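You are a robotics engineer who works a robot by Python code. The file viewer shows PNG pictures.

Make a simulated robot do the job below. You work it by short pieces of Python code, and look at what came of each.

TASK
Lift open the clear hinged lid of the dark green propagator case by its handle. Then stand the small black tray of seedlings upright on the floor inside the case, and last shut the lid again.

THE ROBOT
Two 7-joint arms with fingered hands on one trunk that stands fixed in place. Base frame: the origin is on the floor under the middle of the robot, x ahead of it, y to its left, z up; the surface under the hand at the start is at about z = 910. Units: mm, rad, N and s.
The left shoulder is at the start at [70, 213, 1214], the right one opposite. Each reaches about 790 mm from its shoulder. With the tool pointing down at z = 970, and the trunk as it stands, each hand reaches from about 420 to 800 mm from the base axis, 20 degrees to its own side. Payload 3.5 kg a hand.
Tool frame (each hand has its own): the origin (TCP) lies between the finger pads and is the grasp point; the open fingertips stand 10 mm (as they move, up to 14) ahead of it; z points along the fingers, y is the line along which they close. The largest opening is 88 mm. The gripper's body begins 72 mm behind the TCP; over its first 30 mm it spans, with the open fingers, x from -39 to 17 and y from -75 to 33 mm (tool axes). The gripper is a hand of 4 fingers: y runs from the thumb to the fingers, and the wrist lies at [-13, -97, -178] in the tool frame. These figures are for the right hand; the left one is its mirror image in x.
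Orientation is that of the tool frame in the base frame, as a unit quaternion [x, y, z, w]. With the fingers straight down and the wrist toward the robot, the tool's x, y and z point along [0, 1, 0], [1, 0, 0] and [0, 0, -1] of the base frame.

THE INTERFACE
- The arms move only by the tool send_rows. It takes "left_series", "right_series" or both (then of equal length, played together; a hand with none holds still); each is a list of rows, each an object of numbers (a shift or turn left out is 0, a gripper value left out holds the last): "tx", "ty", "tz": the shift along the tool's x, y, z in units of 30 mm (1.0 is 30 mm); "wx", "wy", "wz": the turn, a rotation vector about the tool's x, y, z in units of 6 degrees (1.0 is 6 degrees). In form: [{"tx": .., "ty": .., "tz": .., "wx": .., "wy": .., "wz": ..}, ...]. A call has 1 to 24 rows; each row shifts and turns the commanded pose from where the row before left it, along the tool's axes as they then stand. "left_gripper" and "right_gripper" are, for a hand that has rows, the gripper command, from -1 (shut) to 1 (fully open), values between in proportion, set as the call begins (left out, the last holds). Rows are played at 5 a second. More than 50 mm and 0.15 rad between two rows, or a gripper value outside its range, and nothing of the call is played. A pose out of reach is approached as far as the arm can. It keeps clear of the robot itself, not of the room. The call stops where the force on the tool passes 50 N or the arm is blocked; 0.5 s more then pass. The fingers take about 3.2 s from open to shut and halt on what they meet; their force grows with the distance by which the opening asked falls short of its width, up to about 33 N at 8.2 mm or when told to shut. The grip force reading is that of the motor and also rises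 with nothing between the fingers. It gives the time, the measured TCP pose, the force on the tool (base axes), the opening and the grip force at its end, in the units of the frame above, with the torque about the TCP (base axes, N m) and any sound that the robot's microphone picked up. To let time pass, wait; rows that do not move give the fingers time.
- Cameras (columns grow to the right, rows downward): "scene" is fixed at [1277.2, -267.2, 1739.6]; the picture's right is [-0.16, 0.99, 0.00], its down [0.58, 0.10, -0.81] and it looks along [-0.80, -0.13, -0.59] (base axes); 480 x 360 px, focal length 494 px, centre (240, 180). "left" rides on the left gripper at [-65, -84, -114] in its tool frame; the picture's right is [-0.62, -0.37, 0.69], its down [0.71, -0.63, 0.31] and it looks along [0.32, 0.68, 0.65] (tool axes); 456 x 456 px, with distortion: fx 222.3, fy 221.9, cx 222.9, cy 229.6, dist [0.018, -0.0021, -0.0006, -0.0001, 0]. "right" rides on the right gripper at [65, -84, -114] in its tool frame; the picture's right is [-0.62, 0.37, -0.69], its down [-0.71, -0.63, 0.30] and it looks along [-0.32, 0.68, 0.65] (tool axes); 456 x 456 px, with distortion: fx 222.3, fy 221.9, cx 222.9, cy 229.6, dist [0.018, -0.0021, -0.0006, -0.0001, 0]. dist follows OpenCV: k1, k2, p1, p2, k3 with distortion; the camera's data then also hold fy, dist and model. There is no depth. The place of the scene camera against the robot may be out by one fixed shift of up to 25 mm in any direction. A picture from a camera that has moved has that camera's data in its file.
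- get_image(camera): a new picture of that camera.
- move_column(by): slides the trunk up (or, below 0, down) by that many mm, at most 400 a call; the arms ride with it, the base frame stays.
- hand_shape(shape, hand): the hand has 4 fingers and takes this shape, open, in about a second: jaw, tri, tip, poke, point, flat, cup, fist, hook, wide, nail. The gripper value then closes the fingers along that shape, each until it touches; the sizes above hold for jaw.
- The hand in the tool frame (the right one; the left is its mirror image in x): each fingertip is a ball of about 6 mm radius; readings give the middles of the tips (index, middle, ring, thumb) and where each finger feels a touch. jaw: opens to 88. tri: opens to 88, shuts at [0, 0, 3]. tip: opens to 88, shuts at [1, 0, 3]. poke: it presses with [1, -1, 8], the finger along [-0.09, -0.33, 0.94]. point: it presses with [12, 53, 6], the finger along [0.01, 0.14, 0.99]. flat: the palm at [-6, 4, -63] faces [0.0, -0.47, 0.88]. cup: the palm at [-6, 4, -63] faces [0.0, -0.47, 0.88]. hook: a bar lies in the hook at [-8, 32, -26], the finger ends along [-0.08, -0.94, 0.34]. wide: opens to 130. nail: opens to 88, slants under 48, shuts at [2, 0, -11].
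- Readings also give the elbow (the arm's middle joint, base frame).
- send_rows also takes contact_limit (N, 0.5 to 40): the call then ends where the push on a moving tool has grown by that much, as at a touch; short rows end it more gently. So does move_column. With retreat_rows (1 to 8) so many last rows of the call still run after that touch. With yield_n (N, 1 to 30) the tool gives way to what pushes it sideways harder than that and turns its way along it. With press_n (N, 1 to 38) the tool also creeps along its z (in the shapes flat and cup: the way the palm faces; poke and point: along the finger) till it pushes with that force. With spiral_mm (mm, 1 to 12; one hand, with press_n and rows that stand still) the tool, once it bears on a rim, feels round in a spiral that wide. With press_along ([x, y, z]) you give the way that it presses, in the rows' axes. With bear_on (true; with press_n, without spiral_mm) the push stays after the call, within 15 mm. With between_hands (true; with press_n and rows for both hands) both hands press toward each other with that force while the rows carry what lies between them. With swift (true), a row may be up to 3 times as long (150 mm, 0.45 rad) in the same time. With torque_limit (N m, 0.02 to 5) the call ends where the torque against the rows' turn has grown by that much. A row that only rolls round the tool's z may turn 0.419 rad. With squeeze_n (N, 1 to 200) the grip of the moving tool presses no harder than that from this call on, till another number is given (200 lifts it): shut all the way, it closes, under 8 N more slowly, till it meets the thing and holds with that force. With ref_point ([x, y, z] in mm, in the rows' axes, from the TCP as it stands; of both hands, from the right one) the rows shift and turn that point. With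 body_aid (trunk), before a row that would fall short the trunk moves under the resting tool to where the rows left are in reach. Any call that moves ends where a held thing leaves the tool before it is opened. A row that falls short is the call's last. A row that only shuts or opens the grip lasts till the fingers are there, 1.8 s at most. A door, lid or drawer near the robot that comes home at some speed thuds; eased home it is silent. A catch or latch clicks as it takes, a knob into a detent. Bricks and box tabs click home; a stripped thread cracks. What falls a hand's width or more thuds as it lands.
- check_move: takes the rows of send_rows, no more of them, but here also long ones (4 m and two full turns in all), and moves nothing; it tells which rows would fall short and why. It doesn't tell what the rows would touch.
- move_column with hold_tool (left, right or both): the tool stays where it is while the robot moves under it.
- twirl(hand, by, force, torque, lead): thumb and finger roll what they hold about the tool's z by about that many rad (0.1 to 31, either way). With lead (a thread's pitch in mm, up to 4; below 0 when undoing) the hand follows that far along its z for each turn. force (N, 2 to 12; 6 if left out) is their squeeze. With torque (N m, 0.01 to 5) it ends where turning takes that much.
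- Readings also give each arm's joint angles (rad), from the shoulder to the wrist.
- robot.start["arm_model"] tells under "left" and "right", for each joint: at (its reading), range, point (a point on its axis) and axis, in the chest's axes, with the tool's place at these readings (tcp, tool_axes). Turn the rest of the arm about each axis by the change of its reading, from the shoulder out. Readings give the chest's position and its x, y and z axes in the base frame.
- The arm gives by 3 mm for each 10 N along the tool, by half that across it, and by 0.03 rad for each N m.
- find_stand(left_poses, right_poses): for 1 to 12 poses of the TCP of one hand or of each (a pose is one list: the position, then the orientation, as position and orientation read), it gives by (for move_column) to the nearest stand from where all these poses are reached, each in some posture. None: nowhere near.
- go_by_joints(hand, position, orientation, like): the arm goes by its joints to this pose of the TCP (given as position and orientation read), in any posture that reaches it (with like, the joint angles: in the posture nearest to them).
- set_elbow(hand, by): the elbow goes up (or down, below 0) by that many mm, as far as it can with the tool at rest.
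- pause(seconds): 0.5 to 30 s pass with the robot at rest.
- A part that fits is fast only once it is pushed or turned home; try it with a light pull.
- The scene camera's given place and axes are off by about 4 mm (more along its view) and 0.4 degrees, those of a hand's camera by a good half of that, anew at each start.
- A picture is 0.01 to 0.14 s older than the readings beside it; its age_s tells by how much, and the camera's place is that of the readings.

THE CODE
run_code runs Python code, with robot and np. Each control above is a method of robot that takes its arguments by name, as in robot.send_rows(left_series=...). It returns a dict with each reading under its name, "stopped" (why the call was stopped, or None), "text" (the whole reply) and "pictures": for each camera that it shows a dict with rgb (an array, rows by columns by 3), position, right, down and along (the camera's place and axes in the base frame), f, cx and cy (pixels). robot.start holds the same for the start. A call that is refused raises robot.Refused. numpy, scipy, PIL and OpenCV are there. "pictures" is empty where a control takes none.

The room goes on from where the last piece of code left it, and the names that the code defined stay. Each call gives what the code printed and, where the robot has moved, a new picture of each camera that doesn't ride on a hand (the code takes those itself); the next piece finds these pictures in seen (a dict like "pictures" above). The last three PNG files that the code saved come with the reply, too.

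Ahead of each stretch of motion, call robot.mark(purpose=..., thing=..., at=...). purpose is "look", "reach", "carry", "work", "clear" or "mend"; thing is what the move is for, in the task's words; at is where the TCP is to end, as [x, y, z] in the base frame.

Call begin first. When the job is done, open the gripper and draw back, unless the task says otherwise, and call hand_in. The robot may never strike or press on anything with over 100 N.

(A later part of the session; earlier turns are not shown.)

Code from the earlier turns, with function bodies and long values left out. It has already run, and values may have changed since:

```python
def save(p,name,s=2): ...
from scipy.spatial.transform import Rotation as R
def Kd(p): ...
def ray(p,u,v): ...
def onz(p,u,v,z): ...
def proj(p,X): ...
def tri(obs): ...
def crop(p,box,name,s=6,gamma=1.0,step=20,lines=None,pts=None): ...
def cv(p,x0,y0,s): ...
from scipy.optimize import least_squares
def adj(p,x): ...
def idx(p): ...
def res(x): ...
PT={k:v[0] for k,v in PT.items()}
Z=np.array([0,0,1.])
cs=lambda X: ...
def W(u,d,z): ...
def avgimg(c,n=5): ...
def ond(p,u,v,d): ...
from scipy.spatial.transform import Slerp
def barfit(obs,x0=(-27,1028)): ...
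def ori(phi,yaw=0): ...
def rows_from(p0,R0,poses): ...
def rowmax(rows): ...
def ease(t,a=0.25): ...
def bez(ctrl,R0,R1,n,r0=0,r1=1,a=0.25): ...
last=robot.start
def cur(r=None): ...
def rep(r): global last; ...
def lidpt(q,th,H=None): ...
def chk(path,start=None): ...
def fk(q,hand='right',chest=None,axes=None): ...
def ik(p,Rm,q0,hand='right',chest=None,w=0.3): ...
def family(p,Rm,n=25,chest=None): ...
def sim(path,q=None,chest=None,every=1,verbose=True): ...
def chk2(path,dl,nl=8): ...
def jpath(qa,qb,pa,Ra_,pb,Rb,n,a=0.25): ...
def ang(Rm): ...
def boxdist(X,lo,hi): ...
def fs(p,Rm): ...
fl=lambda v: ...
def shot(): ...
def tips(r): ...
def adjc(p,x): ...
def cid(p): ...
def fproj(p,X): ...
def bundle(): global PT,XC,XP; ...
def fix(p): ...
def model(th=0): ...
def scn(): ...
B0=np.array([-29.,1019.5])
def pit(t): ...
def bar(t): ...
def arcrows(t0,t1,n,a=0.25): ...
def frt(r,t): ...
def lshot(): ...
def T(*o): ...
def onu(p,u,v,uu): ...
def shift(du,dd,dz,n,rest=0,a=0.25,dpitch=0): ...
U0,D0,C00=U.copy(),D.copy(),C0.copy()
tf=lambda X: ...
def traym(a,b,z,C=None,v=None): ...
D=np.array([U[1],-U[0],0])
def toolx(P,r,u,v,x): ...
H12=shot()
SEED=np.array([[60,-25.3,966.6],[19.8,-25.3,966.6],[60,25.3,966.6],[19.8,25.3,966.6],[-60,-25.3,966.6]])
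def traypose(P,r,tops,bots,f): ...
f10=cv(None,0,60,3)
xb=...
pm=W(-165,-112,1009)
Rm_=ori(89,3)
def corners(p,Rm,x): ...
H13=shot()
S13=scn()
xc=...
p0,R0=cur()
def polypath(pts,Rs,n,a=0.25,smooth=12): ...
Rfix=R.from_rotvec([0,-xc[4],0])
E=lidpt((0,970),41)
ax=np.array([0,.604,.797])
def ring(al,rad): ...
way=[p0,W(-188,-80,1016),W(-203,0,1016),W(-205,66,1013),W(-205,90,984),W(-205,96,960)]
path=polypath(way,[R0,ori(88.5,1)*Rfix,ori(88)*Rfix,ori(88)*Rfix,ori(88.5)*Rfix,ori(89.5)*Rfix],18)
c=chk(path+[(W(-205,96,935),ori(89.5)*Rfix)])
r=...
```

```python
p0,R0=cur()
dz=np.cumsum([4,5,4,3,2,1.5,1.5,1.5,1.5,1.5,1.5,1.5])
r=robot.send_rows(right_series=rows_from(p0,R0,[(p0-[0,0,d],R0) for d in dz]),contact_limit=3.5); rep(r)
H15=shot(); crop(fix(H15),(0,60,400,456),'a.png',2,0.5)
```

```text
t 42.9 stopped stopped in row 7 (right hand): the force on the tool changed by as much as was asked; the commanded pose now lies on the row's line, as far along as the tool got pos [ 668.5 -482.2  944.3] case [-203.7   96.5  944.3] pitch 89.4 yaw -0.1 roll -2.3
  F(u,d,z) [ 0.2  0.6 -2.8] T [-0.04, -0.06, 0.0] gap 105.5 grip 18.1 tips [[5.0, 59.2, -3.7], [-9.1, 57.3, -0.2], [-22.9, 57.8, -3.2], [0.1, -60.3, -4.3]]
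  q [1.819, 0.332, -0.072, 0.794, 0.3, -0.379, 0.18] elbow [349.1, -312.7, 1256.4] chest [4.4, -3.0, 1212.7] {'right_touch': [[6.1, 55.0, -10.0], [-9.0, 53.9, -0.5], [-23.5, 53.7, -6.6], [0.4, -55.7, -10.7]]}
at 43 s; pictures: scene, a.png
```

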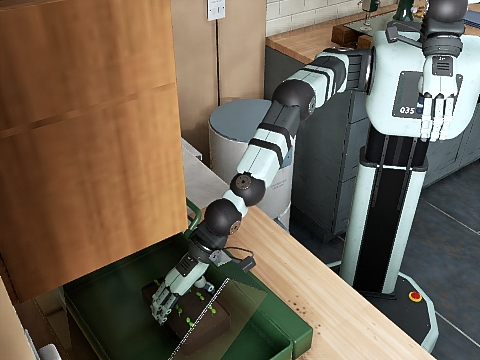

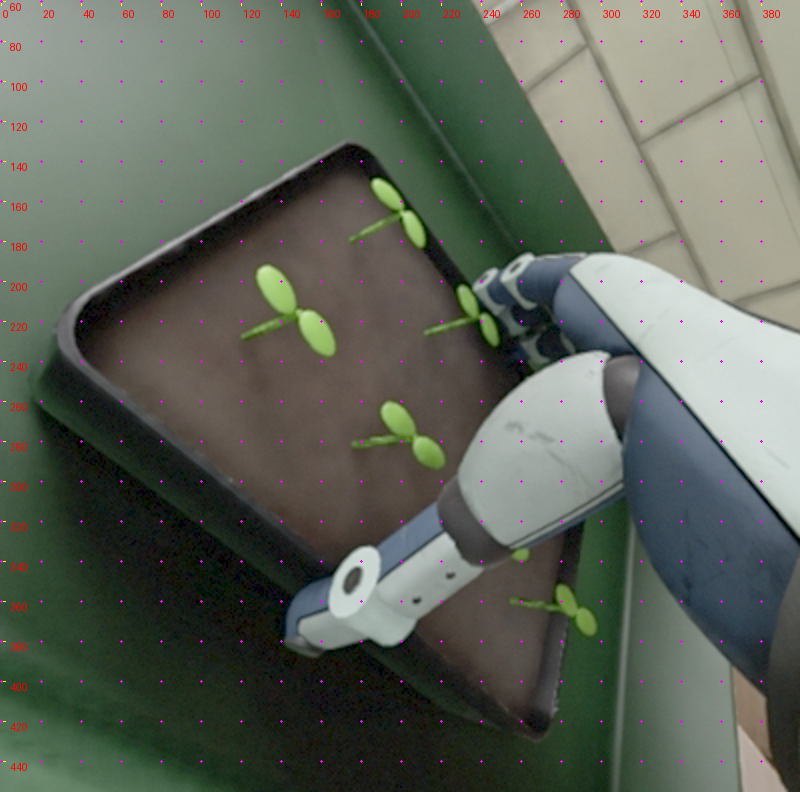

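```python
r=robot.send_rows(right_series=shift(0,0,-1.5,1)); rep(r)
robot.mark(purpose='clear',thing='small black tray of seedlings',at=fl(W(-205,-20,1060)))
r=robot.send_rows(right_series=[{'tx':0.0}],right_gripper=1); rep(r)
H16=shot(); crop(fix(H16),(0,60,400,456),'a.png',2,0.5)
S16=scn();crop(fix(S16),(100,150,320,360),'c.png',5,0.55)
```

```text
t 43.3 stopped None pos [ 668.6 -482.5  944.1] case [-203.9   96.8  944.1] pitch 89.2 yaw 0.0 roll -2.1
  F(u,d,z) [-0.4  1.2 -1.1] T [-0.05, 0.0, 0.01] gap 105.9 grip 18.7 tips [[5.0, 59.2, -3.7], [-9.1, 57.3, -0.2], [-22.9, 57.8, -3.2], [1.9, -61.1, -4.1]]
  q [1.815, 0.333, -0.072, 0.789, 0.298, -0.38, 0.18] elbow [347.0, -311.5, 1252.1] chest [4.0, -1.7, 1214.5] {'right_touch': [[5.9, 55.4, -9.9], [-9.3, 53.7, 0.2], [-22.6, 54.7, -6.7], [0.1, -54.8, -10.8]]}
t 44.9 stopped None pos [ 667.7 -481.8  942.8] case [-203.9   95.7  942.8] pitch 89.4 yaw -0.1 roll -2.3
  F(u,d,z) [0.6 0.5 0. ] T [0.01, 0.01, -0.01] gap 130.1 grip 0.0 tips [[5.0, 70.3, -12.5], [-8.8, 71.5, -10.7], [-23.1, 72.6, -15.6], [-0.2, -70.6, -12.9]]
  q [1.812, 0.333, -0.072, 0.787, 0.298, -0.382, 0.182] elbow [346.0, -309.9, 1250.9] chest [3.9, -1.7, 1214.4] {}
at 45 s; pictures: scene, a.png, c.png
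```

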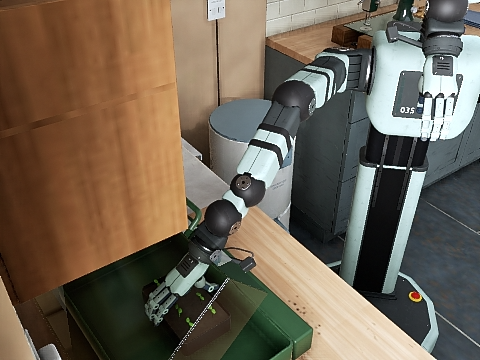

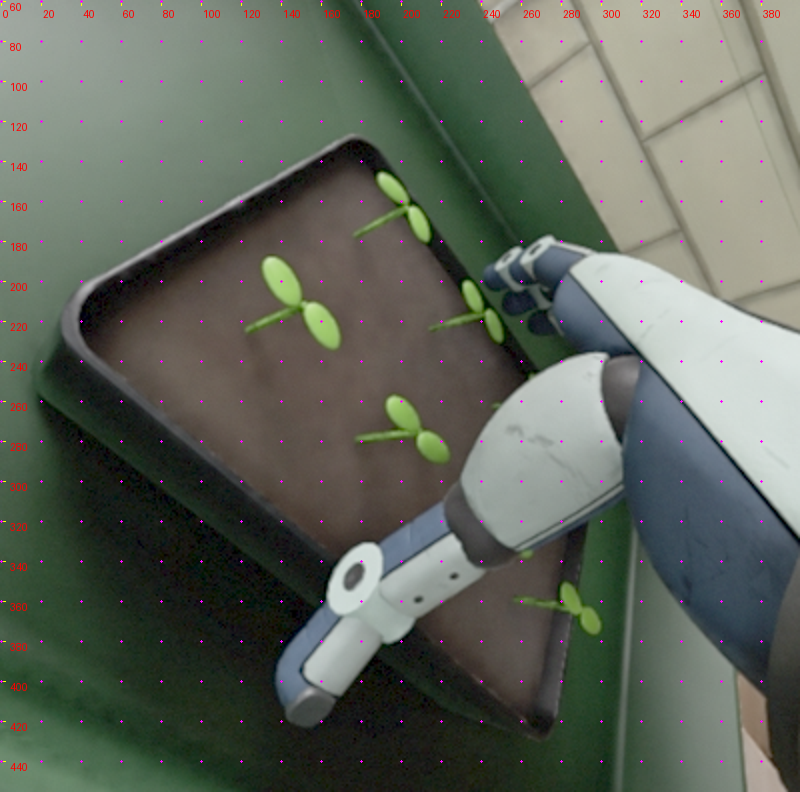

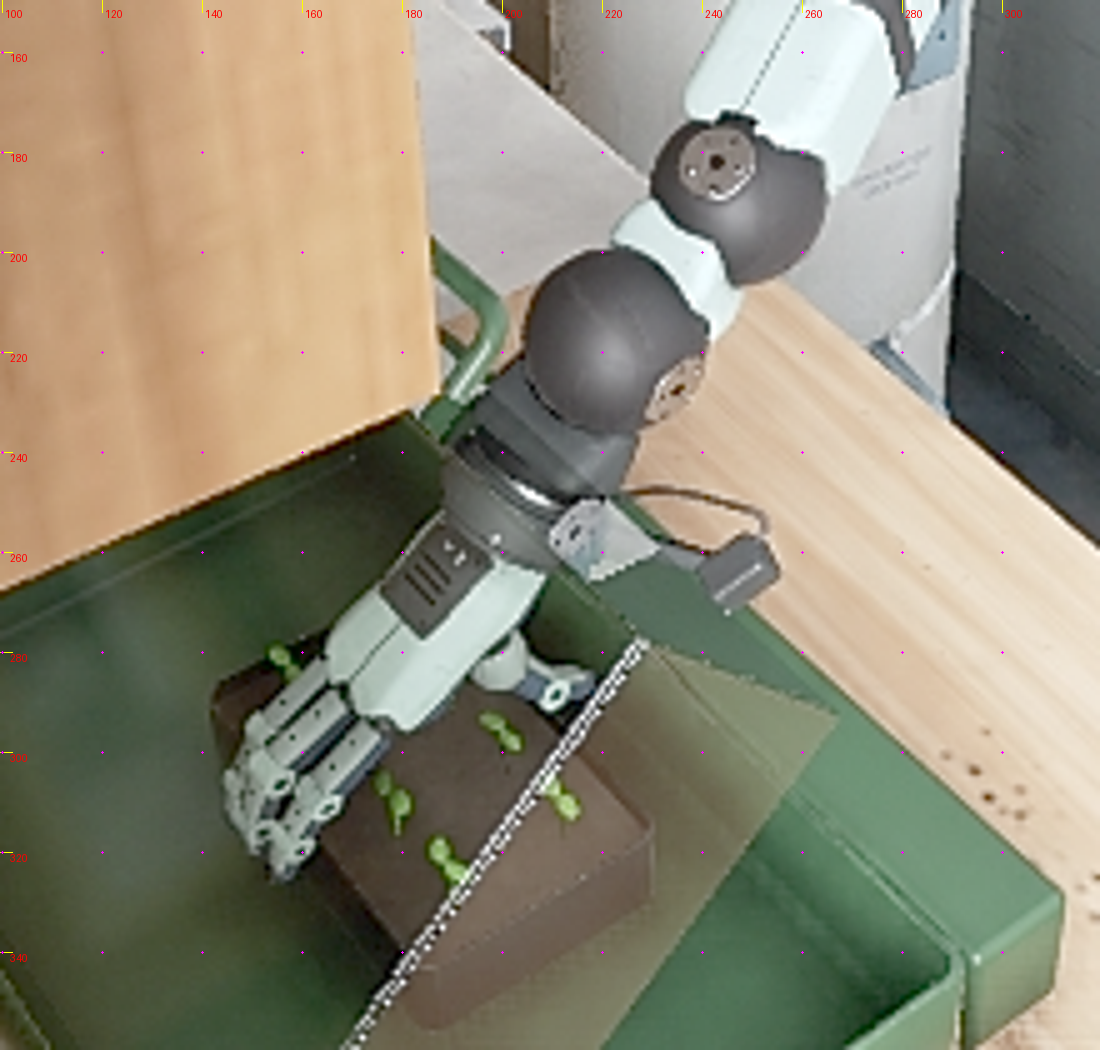

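```python
p0,R0=cur(); UH=-202
barp=np.array([79.1,1207.0]); Rg=ori(50); pg=W(UH,*barp)+4*Rg.apply([0,0,1]); pre=pg-20*Rg.apply([0,0,1])
p1=W(-204,66,1004); R1=ori(86)
pathA=polypath([p0,W(-204,92,978),p1],[R0,ori(88),R1],6,a=0.3)
pathB=bez([p1,W(-204,-25,1065),W(-203,-25,1215),pre-25*D+[0,0,8],pre],R1,Rg,15,r1=0.85)
print(cs(pg),cs(pre))
def segd(q,a,b):
    t=np.clip((q-a)@(b-a)/((b-a)@(b-a)),0,1); return np.linalg.norm(q-a-t*(b-a))
def clear(p,Rm,g):
    k=(g-20)/52
    back=[np.array(v,float) for v in [(-69,-199),(-24,-139),(20,-75),(38+26*k,-36-8*k),(g+7,3-15*k*k),(g,9-15*k*k),(g-6,3-15*k*k)]]
    out=[]
    for q in (E,barp):
        e=Rm.inv().apply(W(cs(p)[0],*q)-p)[1:]; out.append(min(segd(e,a,b) for a,b in zip(back,back[1:])))
    return np.round(out)
for p,Rm in pathA: print(cs(p),clear(p,Rm,72),'thumb',cs(p+Rm.apply([0,-78,-4]))[1:],'fing',cs(p+Rm.apply([0,66,-5]))[1:])
for i,(p,Rm) in enumerate(pathB): print(cs(p),ang(Rm)[0],clear(p,Rm,max(20,72-2.7*i)),clear(p,Rm,max(20,72-4.5*i)))
def pit(t): return 45+t*5/41.5
print(rowmax(rows_from(p0,R0,pathA+pathB)),chk(pathA+pathB+[(pg,Rg)]+[(W(UH,*lidpt(B0,t)),ori(pit(t))) for t in (20,0)]))
```

```text
[-202.    81.7 1203.9] [-202.    68.8 1219.3]
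[-203.9   95.2  947.5] [36. 83.] thumb [ 17.1 950.4] fing [161.1 953.5]
[-204.    93.7  961.6] [30. 76.] thumb [ 15.6 963.7] fing [159.6 968.2]
[-204.    89.7  977.6] [25. 72.] thumb [ 11.6 978.9] fing [155.5 985. ]
[-204.    79.4  990.6] [27. 74.] thumb [  1.3 990.6] fing [145.  999.1]
[-204.    69.4 1000.6] [30. 78.] thumb [ -8.7 999.5] fing [ 134.9 1009.9]
[-204.   66. 1004.] [32. 79.] thumb [ -12.1 1002.5] fing [ 131.5 1013.6]
[-204.    61.8 1007. ] 85.4 [34. 81.] [34. 81.]
[-204.    50.  1016.7] 83.6 [40. 88.] [40. 88.]
[-203.9   33.3 1035. ] 80.7 [44. 93.] [44. 93.]
[-203.8   16.  1063.5] 76.9 [28. 86.] [30. 87.]
[-203.6    4.6 1095.6] 73.2 [13. 62.] [18. 65.]
[-203.4   -0.1 1126.8] 69.4 [ 9. 45.] [15. 50.]
[-203.1    1.2 1155.1] 65.6 [31. 31.] [30. 41.]
[-202.9    7.4 1179. ] 61.9 [54. 20.] [48. 30.]
[-202.6   17.4 1197.7] 58.1 [73. 22.] [64. 27.]
[-202.4   29.9 1210.7] 54.5 [86. 29.] [74. 24.]
[-202.2   43.5 1218.2] 51.8 [94. 35.] [80. 23.]
[-202.1   55.7 1220.8] 50.3 [97. 37.] [81. 21.]
[-202.    63.5 1220.5] 50.0 [96. 36.] [79. 20.]
[-202.    67.6 1219.6] 50.0 [93. 34.] [79. 19.]
[-202.    68.8 1219.3] 50.0 [91. 32.] [79. 19.]
(np.float64(34.1), np.float64(0.066)) every row is in reach
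at 45 s; pictures: scene
```

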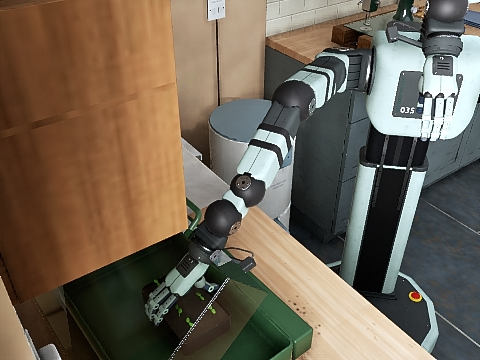

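```python
pathB=bez([p1,W(-204,-65,1058),W(-203,-55,1225),pre-25*D+[0,0,10],pre],R1,Rg,18,r1=0.85)
print(np.min([clear(p,Rm,max(20,72-2.7*i)) for i,(p,Rm) in enumerate(pathB)],0))
c=chk(pathA+pathB); print(c,rowmax(rows_from(p0,R0,pathA+pathB)))
if 'short' not in c:
    robot.mark(purpose='clear',thing='small black tray of seedlings',at=fl(p1))
    r=robot.send_rows(right_series=rows_from(p0,R0,pathA)); rep(r)
    if r['stopped'] is None and np.linalg.norm(r['right_wrist_force'])<3:
        robot.mark(purpose='reach',thing='handle of the propagator lid',at=fl(pg))
        r=robot.send_rows(right_series=rows_from(p1,R1,pathB),right_gripper=-0.57); rep(r)
    H17=shot(); crop(fix(H17),(0,0,456,456),'a.png',2,0.6,lines=model(41.5)[:1])
    S17=scn();crop(fix(S17),(100,110,320,360),'c.png',4,0.55,lines=model(41.5)[:1])
```

```text
[34. 24.]
every row is in reach (np.float64(31.8), np.float64(0.055))
t 46.7 stopped None pos [ 646.8 -462.  1004.3] case [-203.3   66.9 1004.3] pitch 86.1 yaw -0.1 roll -0.1
  F(u,d,z) [0.5 0.4 0.5] T [0.0, 0.04, 0.04] gap 130.1 grip 0.1 tips [[5.0, 70.3, -12.5], [-8.8, 71.5, -10.7], [-23.6, 71.5, -14.7], [-0.2, -70.6, -12.9]]
  q [2.121, 0.325, -0.082, 1.187, 0.351, -0.199, 0.188] elbow [321.7, -308.6, 1338.0] chest [3.9, -1.8, 1214.4] {}
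t 51.5 stopped None pos [ 650.6 -462.2 1218.2] case [-200.9   69.8 1218.2] pitch 50.2 yaw 0.0 roll 0.0
  F(u,d,z) [0.1 0.1 0.4] T [0.02, -0.02, -0.03] gap 28.8 grip 0.1 tips [[4.8, 19.2, 3.1], [-9.2, 19.6, 3.2], [-23.9, 19.9, 0.2], [0.6, -21.0, 1.6]]
  q [2.524, 0.134, -0.161, 1.553, 0.545, 0.311, 0.298] elbow [262.3, -256.2, 1435.9] chest [3.6, -1.7, 1214.7] {}
at 52 s; pictures: scene, a.png, c.png
```

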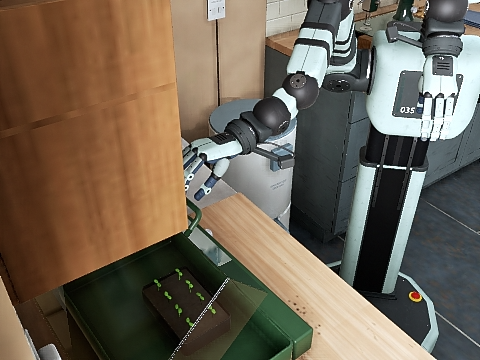

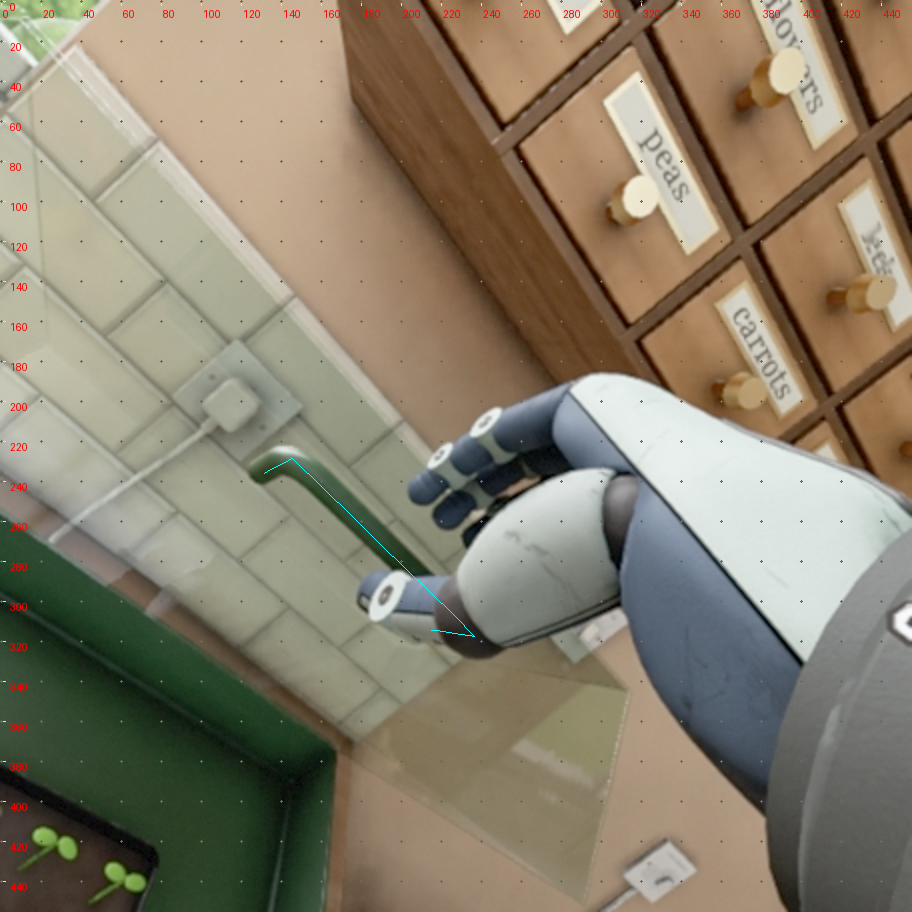

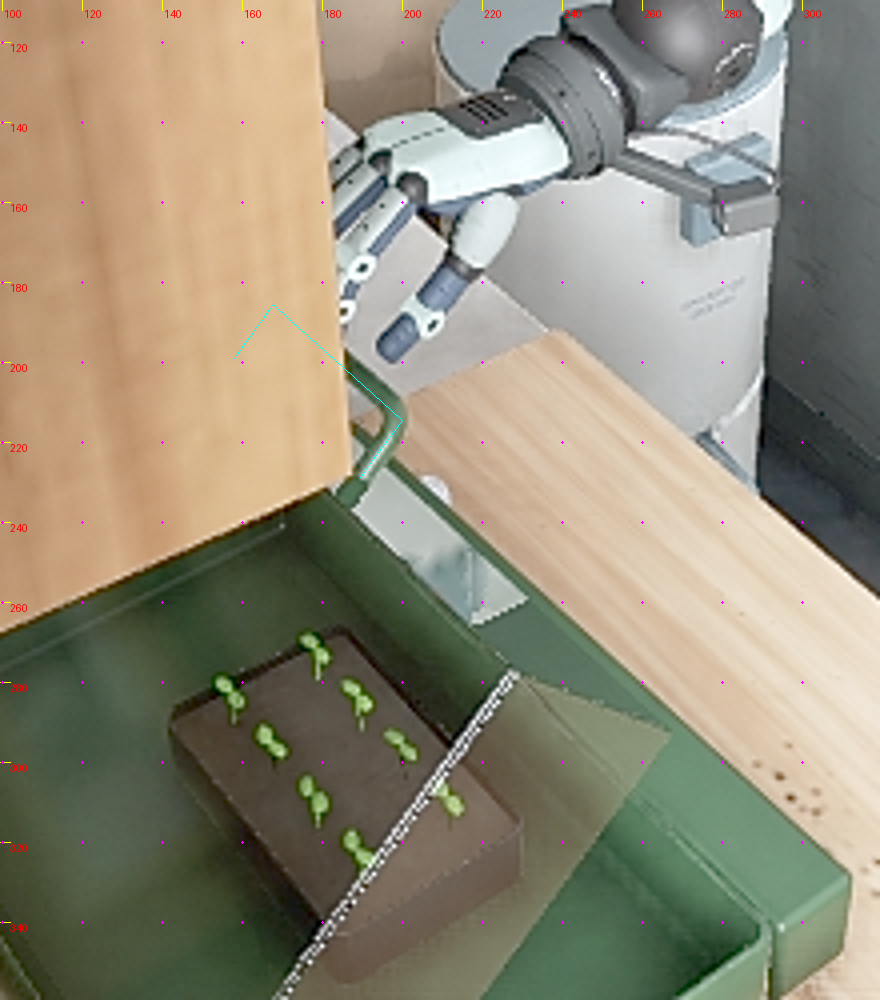

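```python
p0,R0=cur()
r=robot.send_rows(right_series=rows_from(p0,R0,bez([p0,pg],R0,Rg,4,a=0.4))); rep(r)
r=robot.send_rows(right_series=[{'tx':0.0}],right_gripper=-1,squeeze_n=12); rep(r); frt(r,41.5)
H18=shot(); crop(fix(H18),(60,140,320,400),'a.png',3,0.6)
```

```text
t 52.6 stopped None pos [ 658.3 -473.  1205.8] case [-203.7   82.8 1205.8] pitch 49.6 yaw 0.1 roll 0.1
  F(u,d,z) [-0.8 -0.1  0.3] T [-0.02, 0.02, 0.0] gap 28.8 grip 0.0 tips [[4.8, 19.2, 3.1], [-9.2, 19.6, 3.2], [-23.9, 19.9, 0.2], [0.6, -21.0, 1.6]]
  q [2.47, 0.155, -0.169, 1.515, 0.531, 0.342, 0.302] elbow [269.9, -264.1, 1427.9] chest [4.0, -1.8, 1214.8] {}
t 54.5 stopped None pos [ 658.1 -472.8 1202.1] case [-203.7   82.5 1202.1] pitch 49.7 yaw 0.3 roll -0.0
  F(u,d,z) [-0.7  2.2  0.4] T [-0.04, 0.0, 0.08] gap 2.6 grip 11.8 tips [[5.0, 4.3, 2.9], [-8.4, 4.8, 3.2], [-24.6, 7.2, 0.0], [0.8, -8.0, 2.0]]
  q [2.468, 0.155, -0.169, 1.517, 0.529, 0.344, 0.3] elbow [276.0, -263.0, 1420.9] chest [5.1, -2.3, 1214.3] {'right_touch': [[5.3, 3.0, -2.5], [-8.9, 2.3, -1.2], [-23.6, 2.8, -1.9], [0.1, -5.4, -2.9]]}
   right_wrist_force radial out -1.1 tangential open 1.9
   right_mean force radial out -0.2 tangential open 0.4
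at 55 s; pictures: scene, a.png
```

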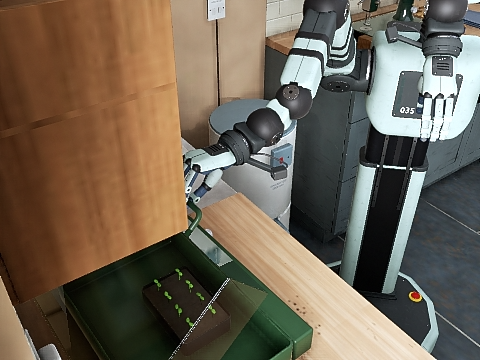

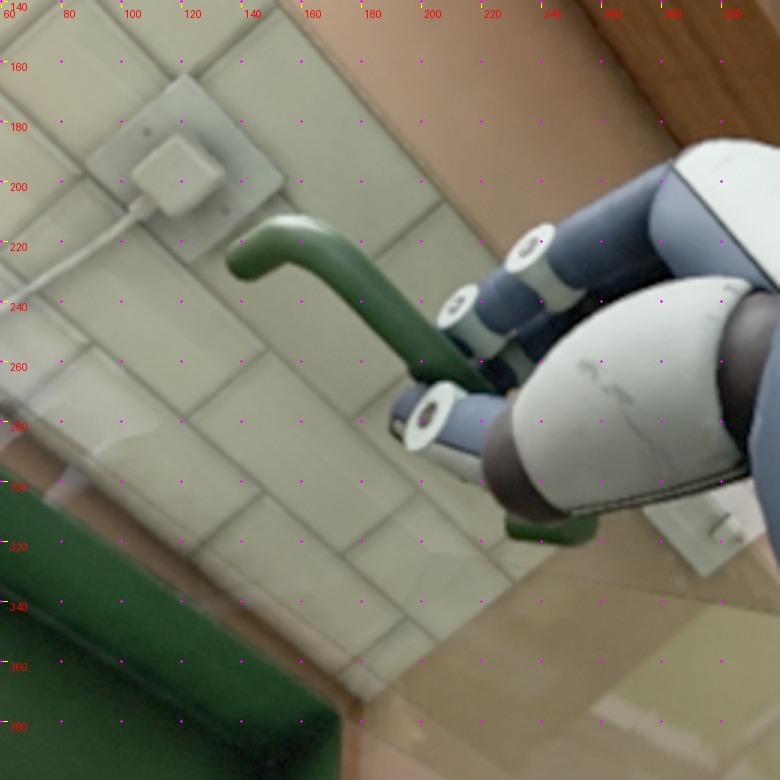

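```python
RC=[(0,-0.5),(22,-1),(41.5,0)]
rows=arcrows(41.5,2.5,19,a=0.3)
c=robot.check_move(right_series=rows)['text'].split('\n')[0]; print(c)
if 'short' not in c:
    robot.mark(purpose='work',thing='clear hinged lid of the propagator case',at=fl(W(UH,-26,1016)))
    r=robot.send_rows(right_series=rows); rep(r); frt(r,2.5)
    H19=shot(); crop(fix(H19),(0,0,456,456),'a.png',2,0.6)
    S19=scn();crop(fix(S19),(40,170,340,360),'c.png',4,0.55,lines=model(2.5))
```

```text
every row is in reach
t 58.6 stopped None pos [ 583.6 -403.9 1031.3] case [-202.8  -19.  1031.3] pitch 45.0 yaw -0.0 roll 0.0
  F(u,d,z) [-0.3  4.4  0.1] T [0.01, 0.02, 0.04] gap 1.4 grip 11.7 tips [[3.4, 3.9, 3.0], [-9.1, 3.3, 2.0], [-24.8, 5.9, 0.0], [-0.2, -5.6, 1.2]]
  q [2.065, 0.005, 0.005, 1.847, 1.166, 0.763, 1.127] elbow [343.6, -218.1, 1328.3] chest [5.4, -2.5, 1214.3] {'right_touch': [[3.8, 4.2, -3.5], [-9.3, 3.4, -2.5], [-23.7, 3.7, -3.8], [0.2, -2.8, -4.7]]}
   right_wrist_force radial out -4.3 tangential open 1.0
at 59 s; pictures: scene, a.png, c.png
```

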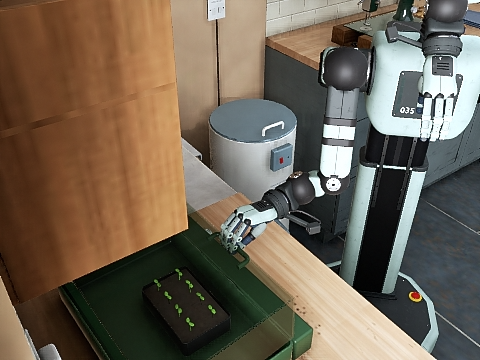

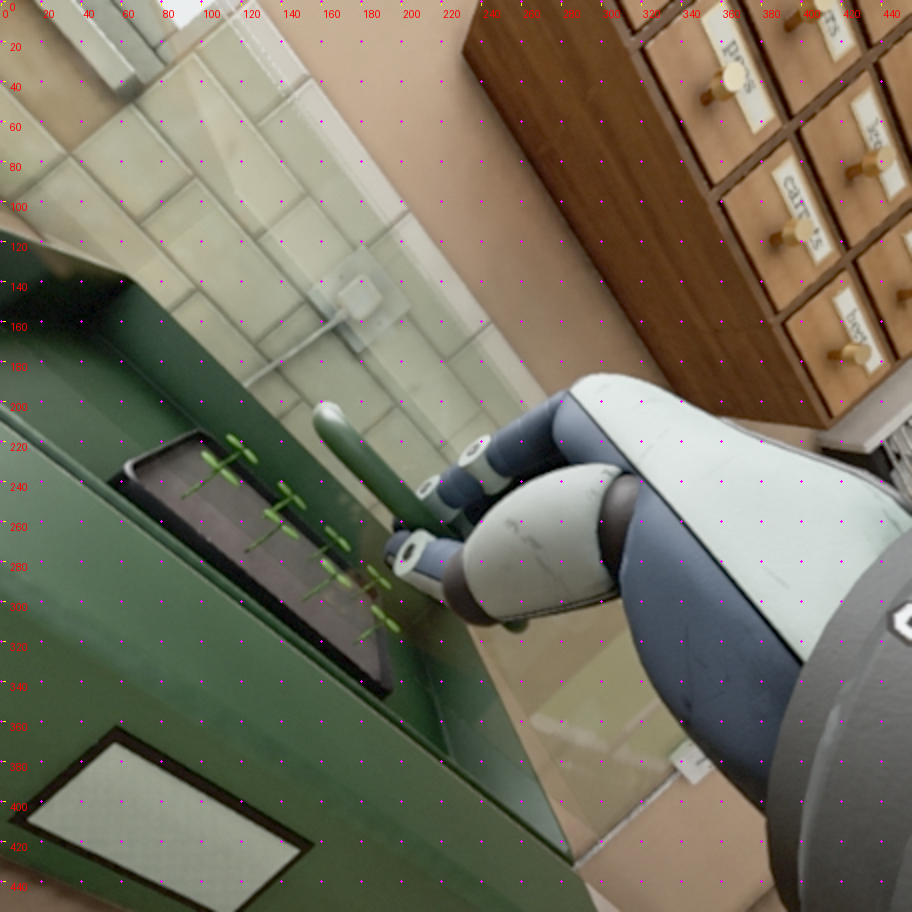

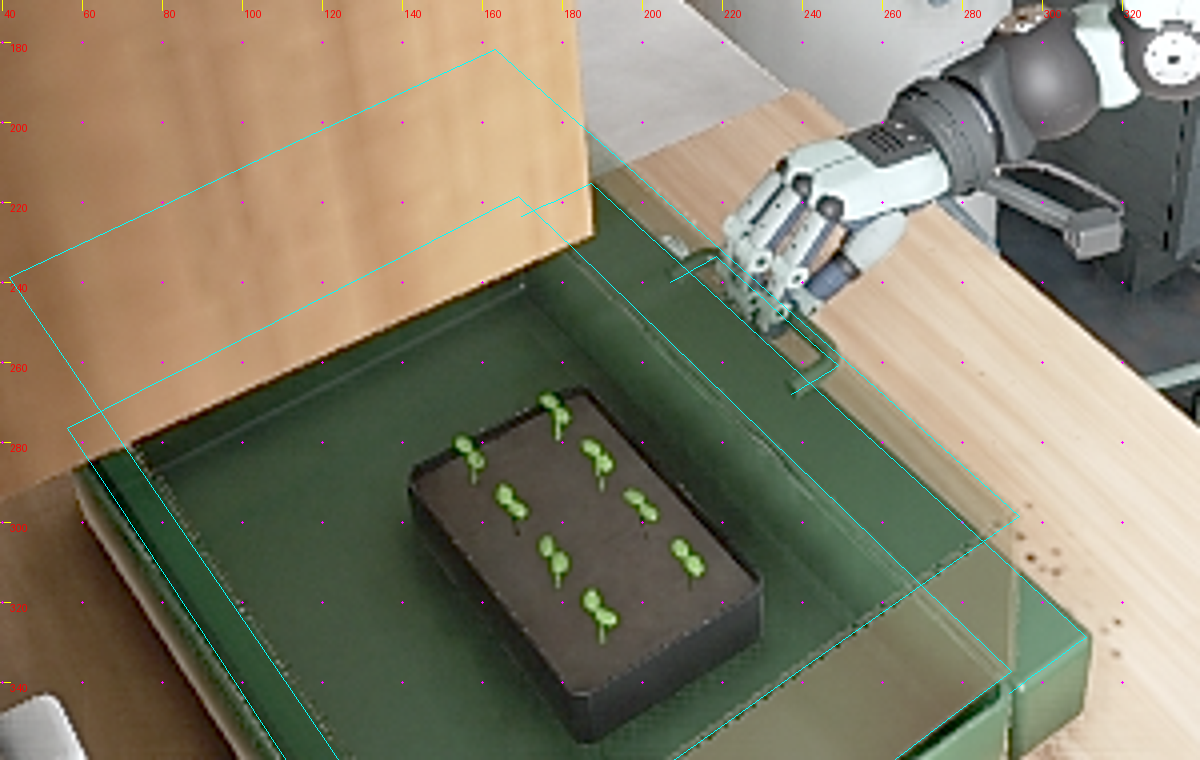

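```python
p0,R0=cur()
dz=np.cumsum([3,3,3,2.5,2,1.5,1.5,1.5,1.5,1.5,1.5])
r=robot.send_rows(right_series=rows_from(p0,R0,[(p0-d*Z-0.12*d*D,R0) for d in dz]),contact_limit=5); rep(r); frt(r,0)
H20=shot(); crop(fix(H20),(60,140,320,400),'a.png',4,0.6)
S20=scn();crop(fix(S20),(180,220,330,360),'c.png',7,0.55,lines=model(0))
```

```text
t 61.8 stopped stopped in row 11 (right hand): the force on the tool changed by as much as was asked; the commanded pose now lies on the row's line, as far along as the tool got pos [ 580.4 -402.  1012.1] case [-203.5  -22.6 1012.1] pitch 44.6 yaw -0.2 roll -0.1
  F(u,d,z) [-1.3  3.3  0.3] T [0.03, 0.01, 0.05] gap 0.0 grip 11.9 tips [[6.5, 3.9, 2.6], [-9.0, 1.4, 1.9], [-23.3, 5.2, -0.5], [-0.9, -3.3, 0.9]]
  q [1.993, 0.0, 0.009, 1.815, 1.21, 0.771, 1.187] elbow [354.0, -213.6, 1310.2] chest [5.0, -2.1, 1214.3] {'right_touch': [[4.6, 3.9, -3.3], [-7.5, 1.6, -1.7], [-23.5, 5.0, -5.0], [1.2, -2.4, -4.1]]}
   right_wrist_force radial out -3.2 tangential open 0.8
at 62 s; pictures: scene, a.png, c.png
```

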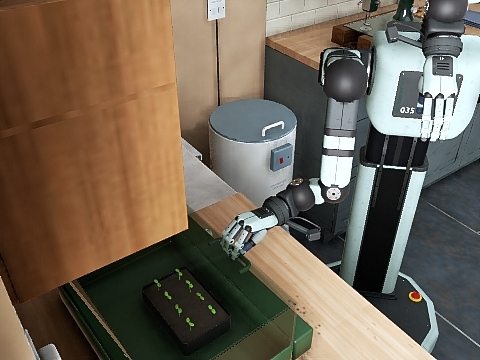

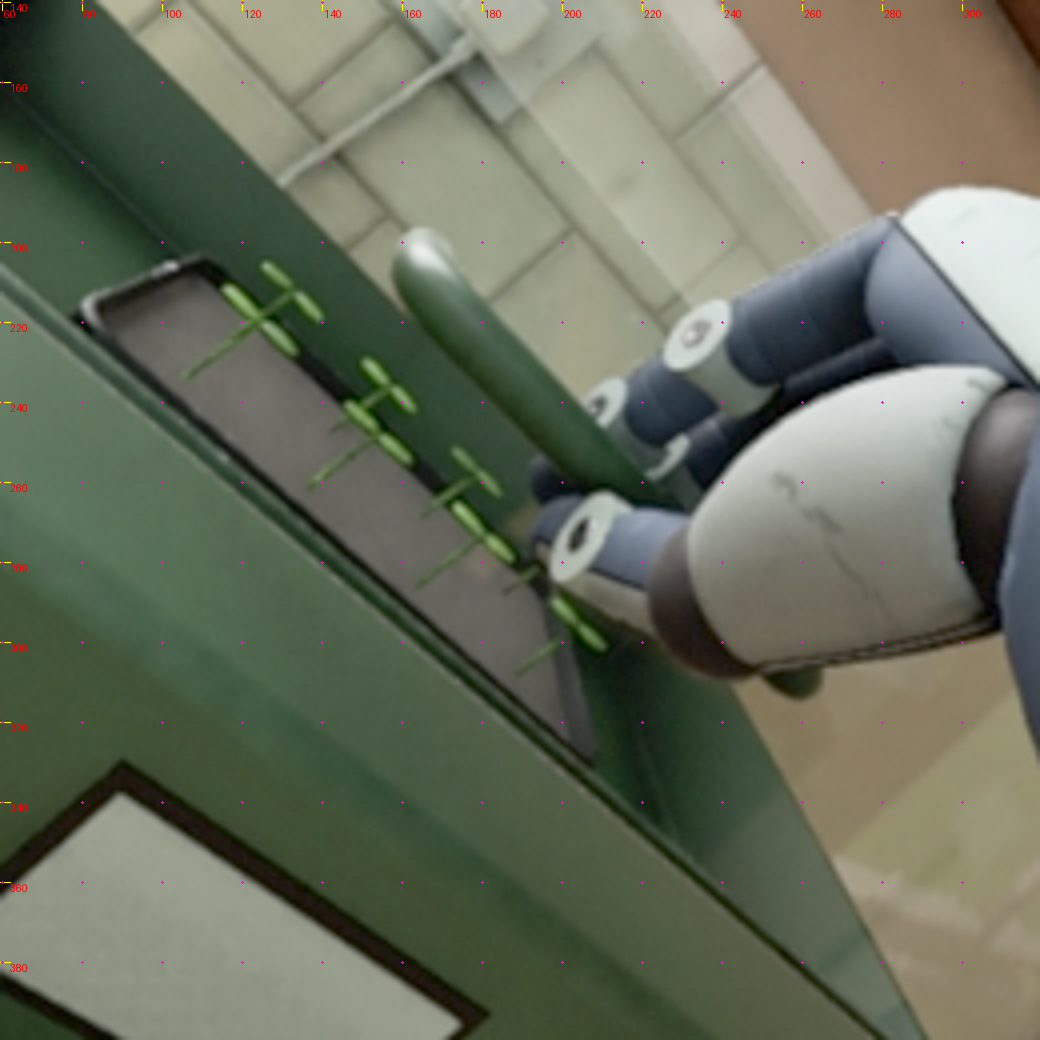

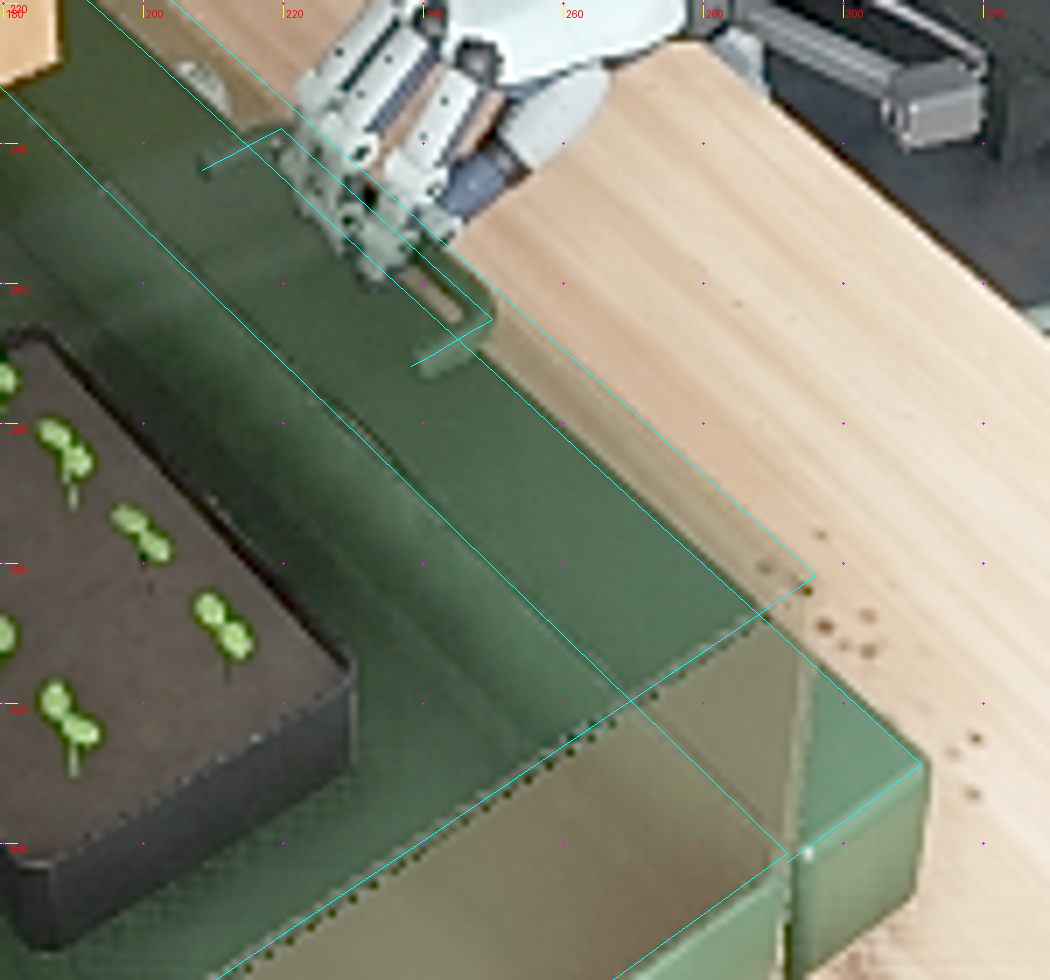

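```python
pe=W(-203,-105,1125)
robot.mark(purpose='clear',thing='handle of the propagator lid',at=fl(pe))
r=robot.send_rows(right_series=[{'tx':0.0},{'tx':0.0},{'tz':-0.04},{'tz':-0.05},{'tz':-0.04}],right_gripper=-0.63); rep(r)
if r['right_finger_gap']>18 and 'right_touch' not in r:
    p0,R0=cur(); zz=R0.apply([0,0,1])
    path=bez([p0,p0-60*zz,pe],R0,ori(52),10,a=0.2)
    c=chk(path); print(c)
    if 'short' not in c:
        r=robot.send_rows(right_series=rows_from(p0,R0,path),right_gripper=1); rep(r)
H21=shot(); crop(fix(H21),(0,0,456,456),'a.png',2,0.6)
S21=scn();crop(fix(S21),(40,170,340,360),'c.png',4,0.55,lines=model(0))
L21=lshot();crop(fix(L21),(156,0,456,280),'b.png',4,0.7)
```

```text
t 64.0 stopped None pos [ 576.3 -397.8 1013.8] case [-203.2  -28.5 1013.8] pitch 44.8 yaw -0.2 roll 0.0
  F(u,d,z) [-0.2  0.1 -0.1] T [0.01, 0.03, -0.01] gap 23.8 grip 0.0 tips [[5.2, 17.9, 3.3], [-8.5, 18.6, 3.1], [-22.7, 19.0, -0.1], [0.3, -18.7, 3.1]]
  q [1.998, -0.005, 0.014, 1.831, 1.222, 0.768, 1.201] elbow [351.1, -210.3, 1311.4] chest [3.8, -1.0, 1213.9] {}
every row is in reach
t 66.5 stopped None pos [ 519.7 -346.3 1125.4] case [-203.1 -105.  1125.4] pitch 52.3 yaw 0.3 roll 0.1
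  F(u,d,z) [ 0.7 -0.1 -0.1] T [0.03, 0.03, -0.01] gap 129.4 grip 0.1 tips [[4.9, 70.3, -11.8], [-10.4, 70.6, -11.0], [-23.2, 70.4, -13.6], [0.5, -71.2, -12.7]]
  q [2.55, -0.007, 0.188, 2.236, 1.131, 0.541, 0.998] elbow [259.0, -204.5, 1444.3] chest [3.3, -0.9, 1213.8] {}
at 66 s; pictures: scene, a.png, c.png, b.png
```

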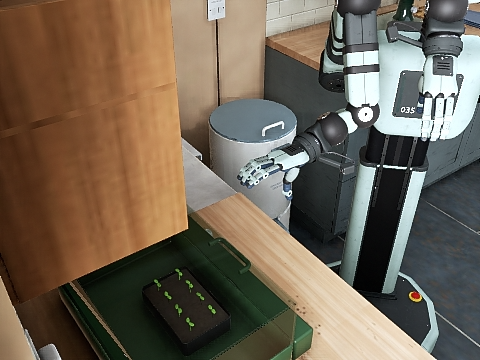

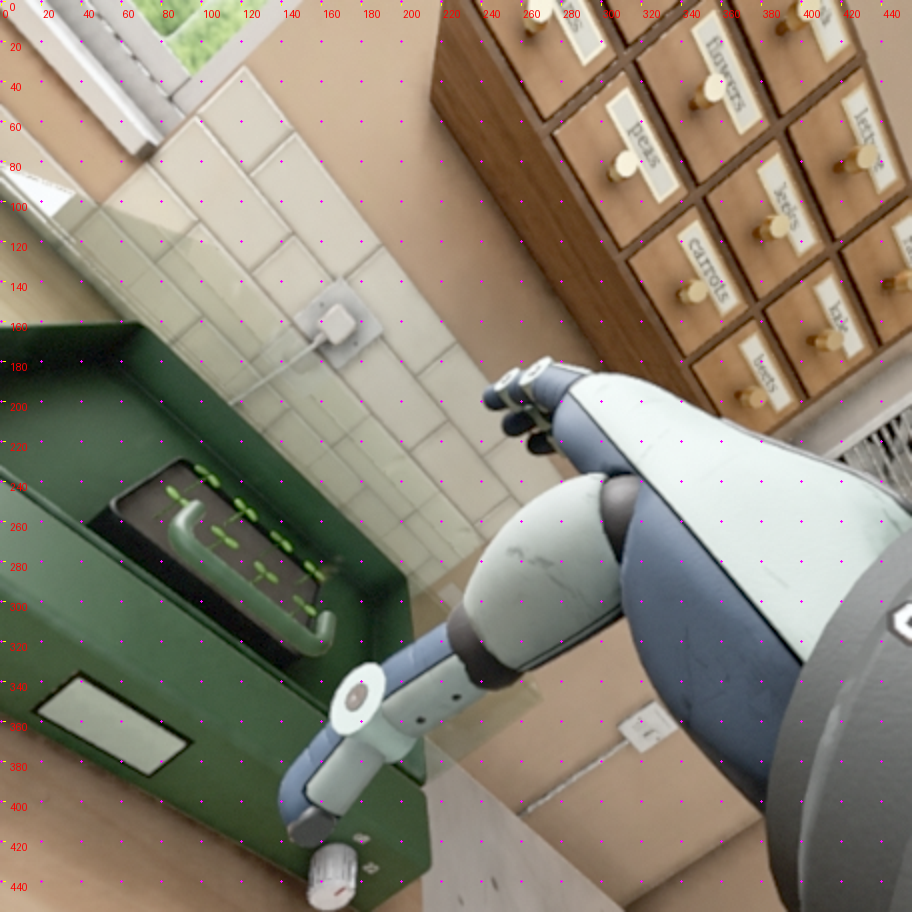

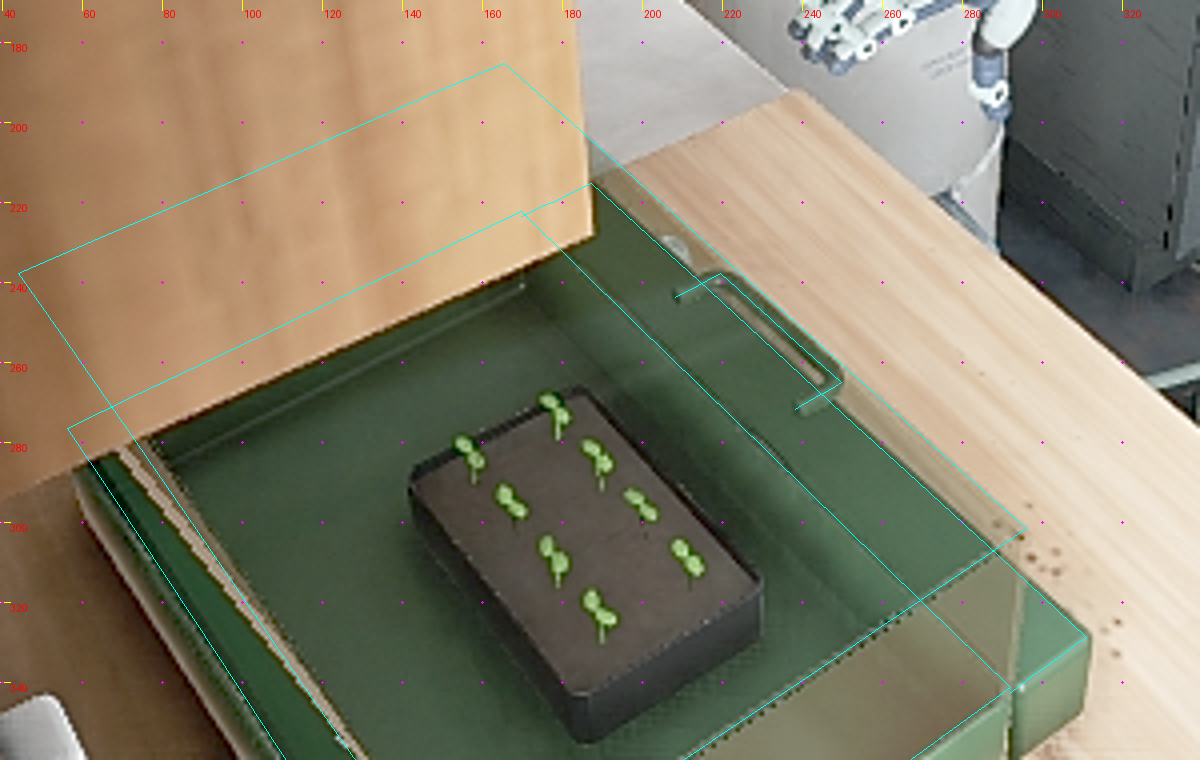

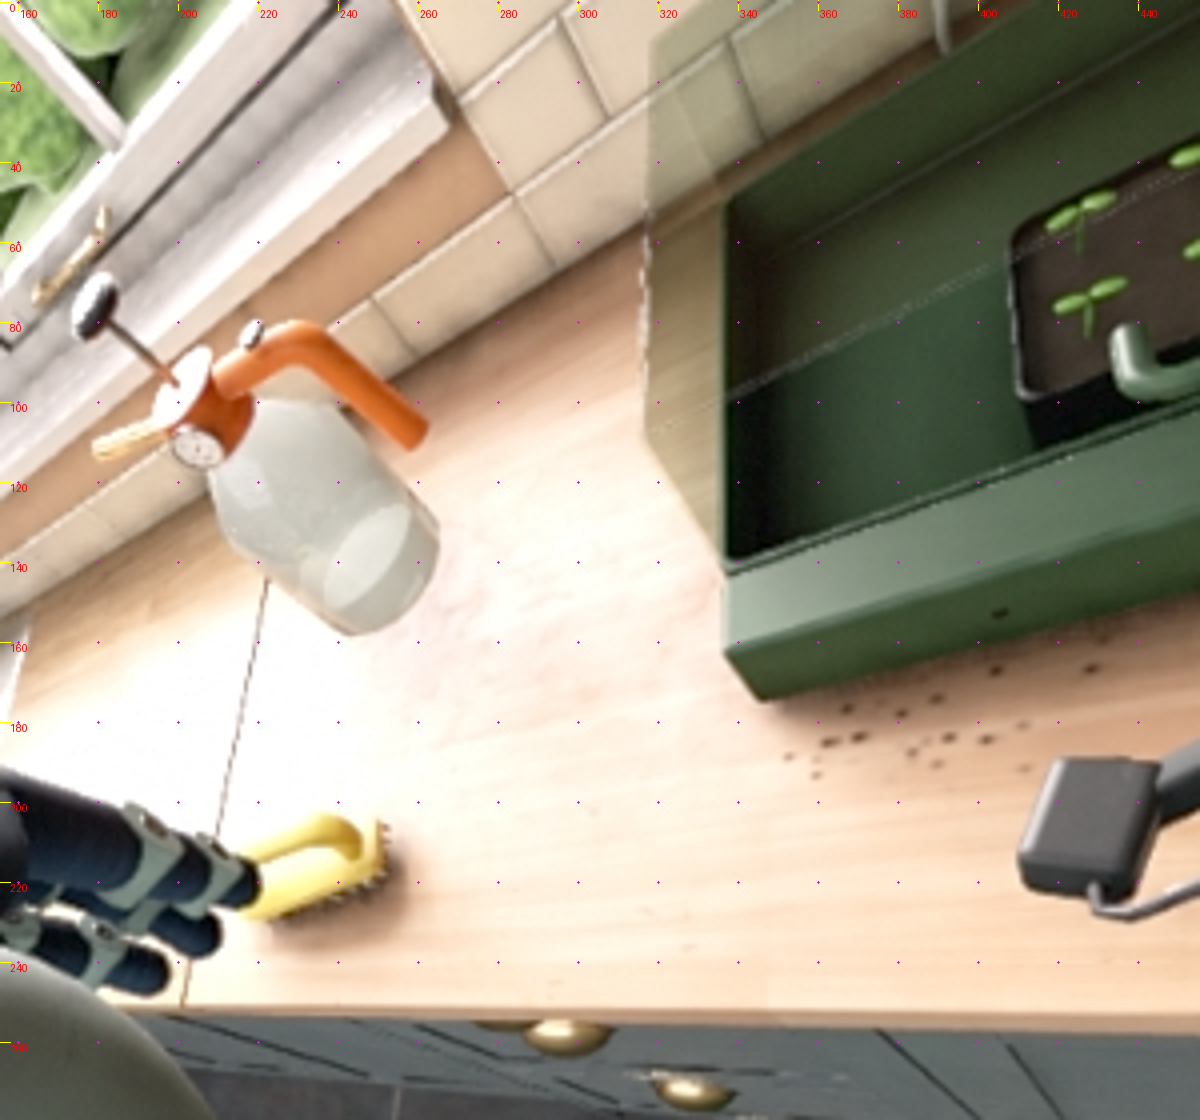

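```python
sE=cv(fix(S21),40,170,4); lE=cv(fix(L21),156,0,4)
print('lid front-left top',T(sE(1025,531),lE(644,438)),'start z',PT['lidFLtop'][2].round(1))
c_new=W(-207,111,0); c_old=C00-207*U0+111*D0; print('case centre offset',np.linalg.norm(c_new-c_old).round(1))
print('seedlings',T(sE(688,557),lE(1090,296)),T(sE(600,610),lE(1081,210)))
```

```text
lid front-left top (array([  -0.3,    0.6, 1076.8]), [[-0.0, 0.0], [-0.0, 0.0]]) start z 1077.9
case centre offset 3.6
seedlings (array([-148. ,   71.6,  972.2]), [[0.0, 0.1], [0.1, -0.1]]) (array([-148.7,  121.8,  972.1]), [[-0.1, -0.0], [-0.1, 0.1]])
at 66 s; pictures: none, as the robot has not moved
```

Request:
hand_in()

```text
Handed in.
```

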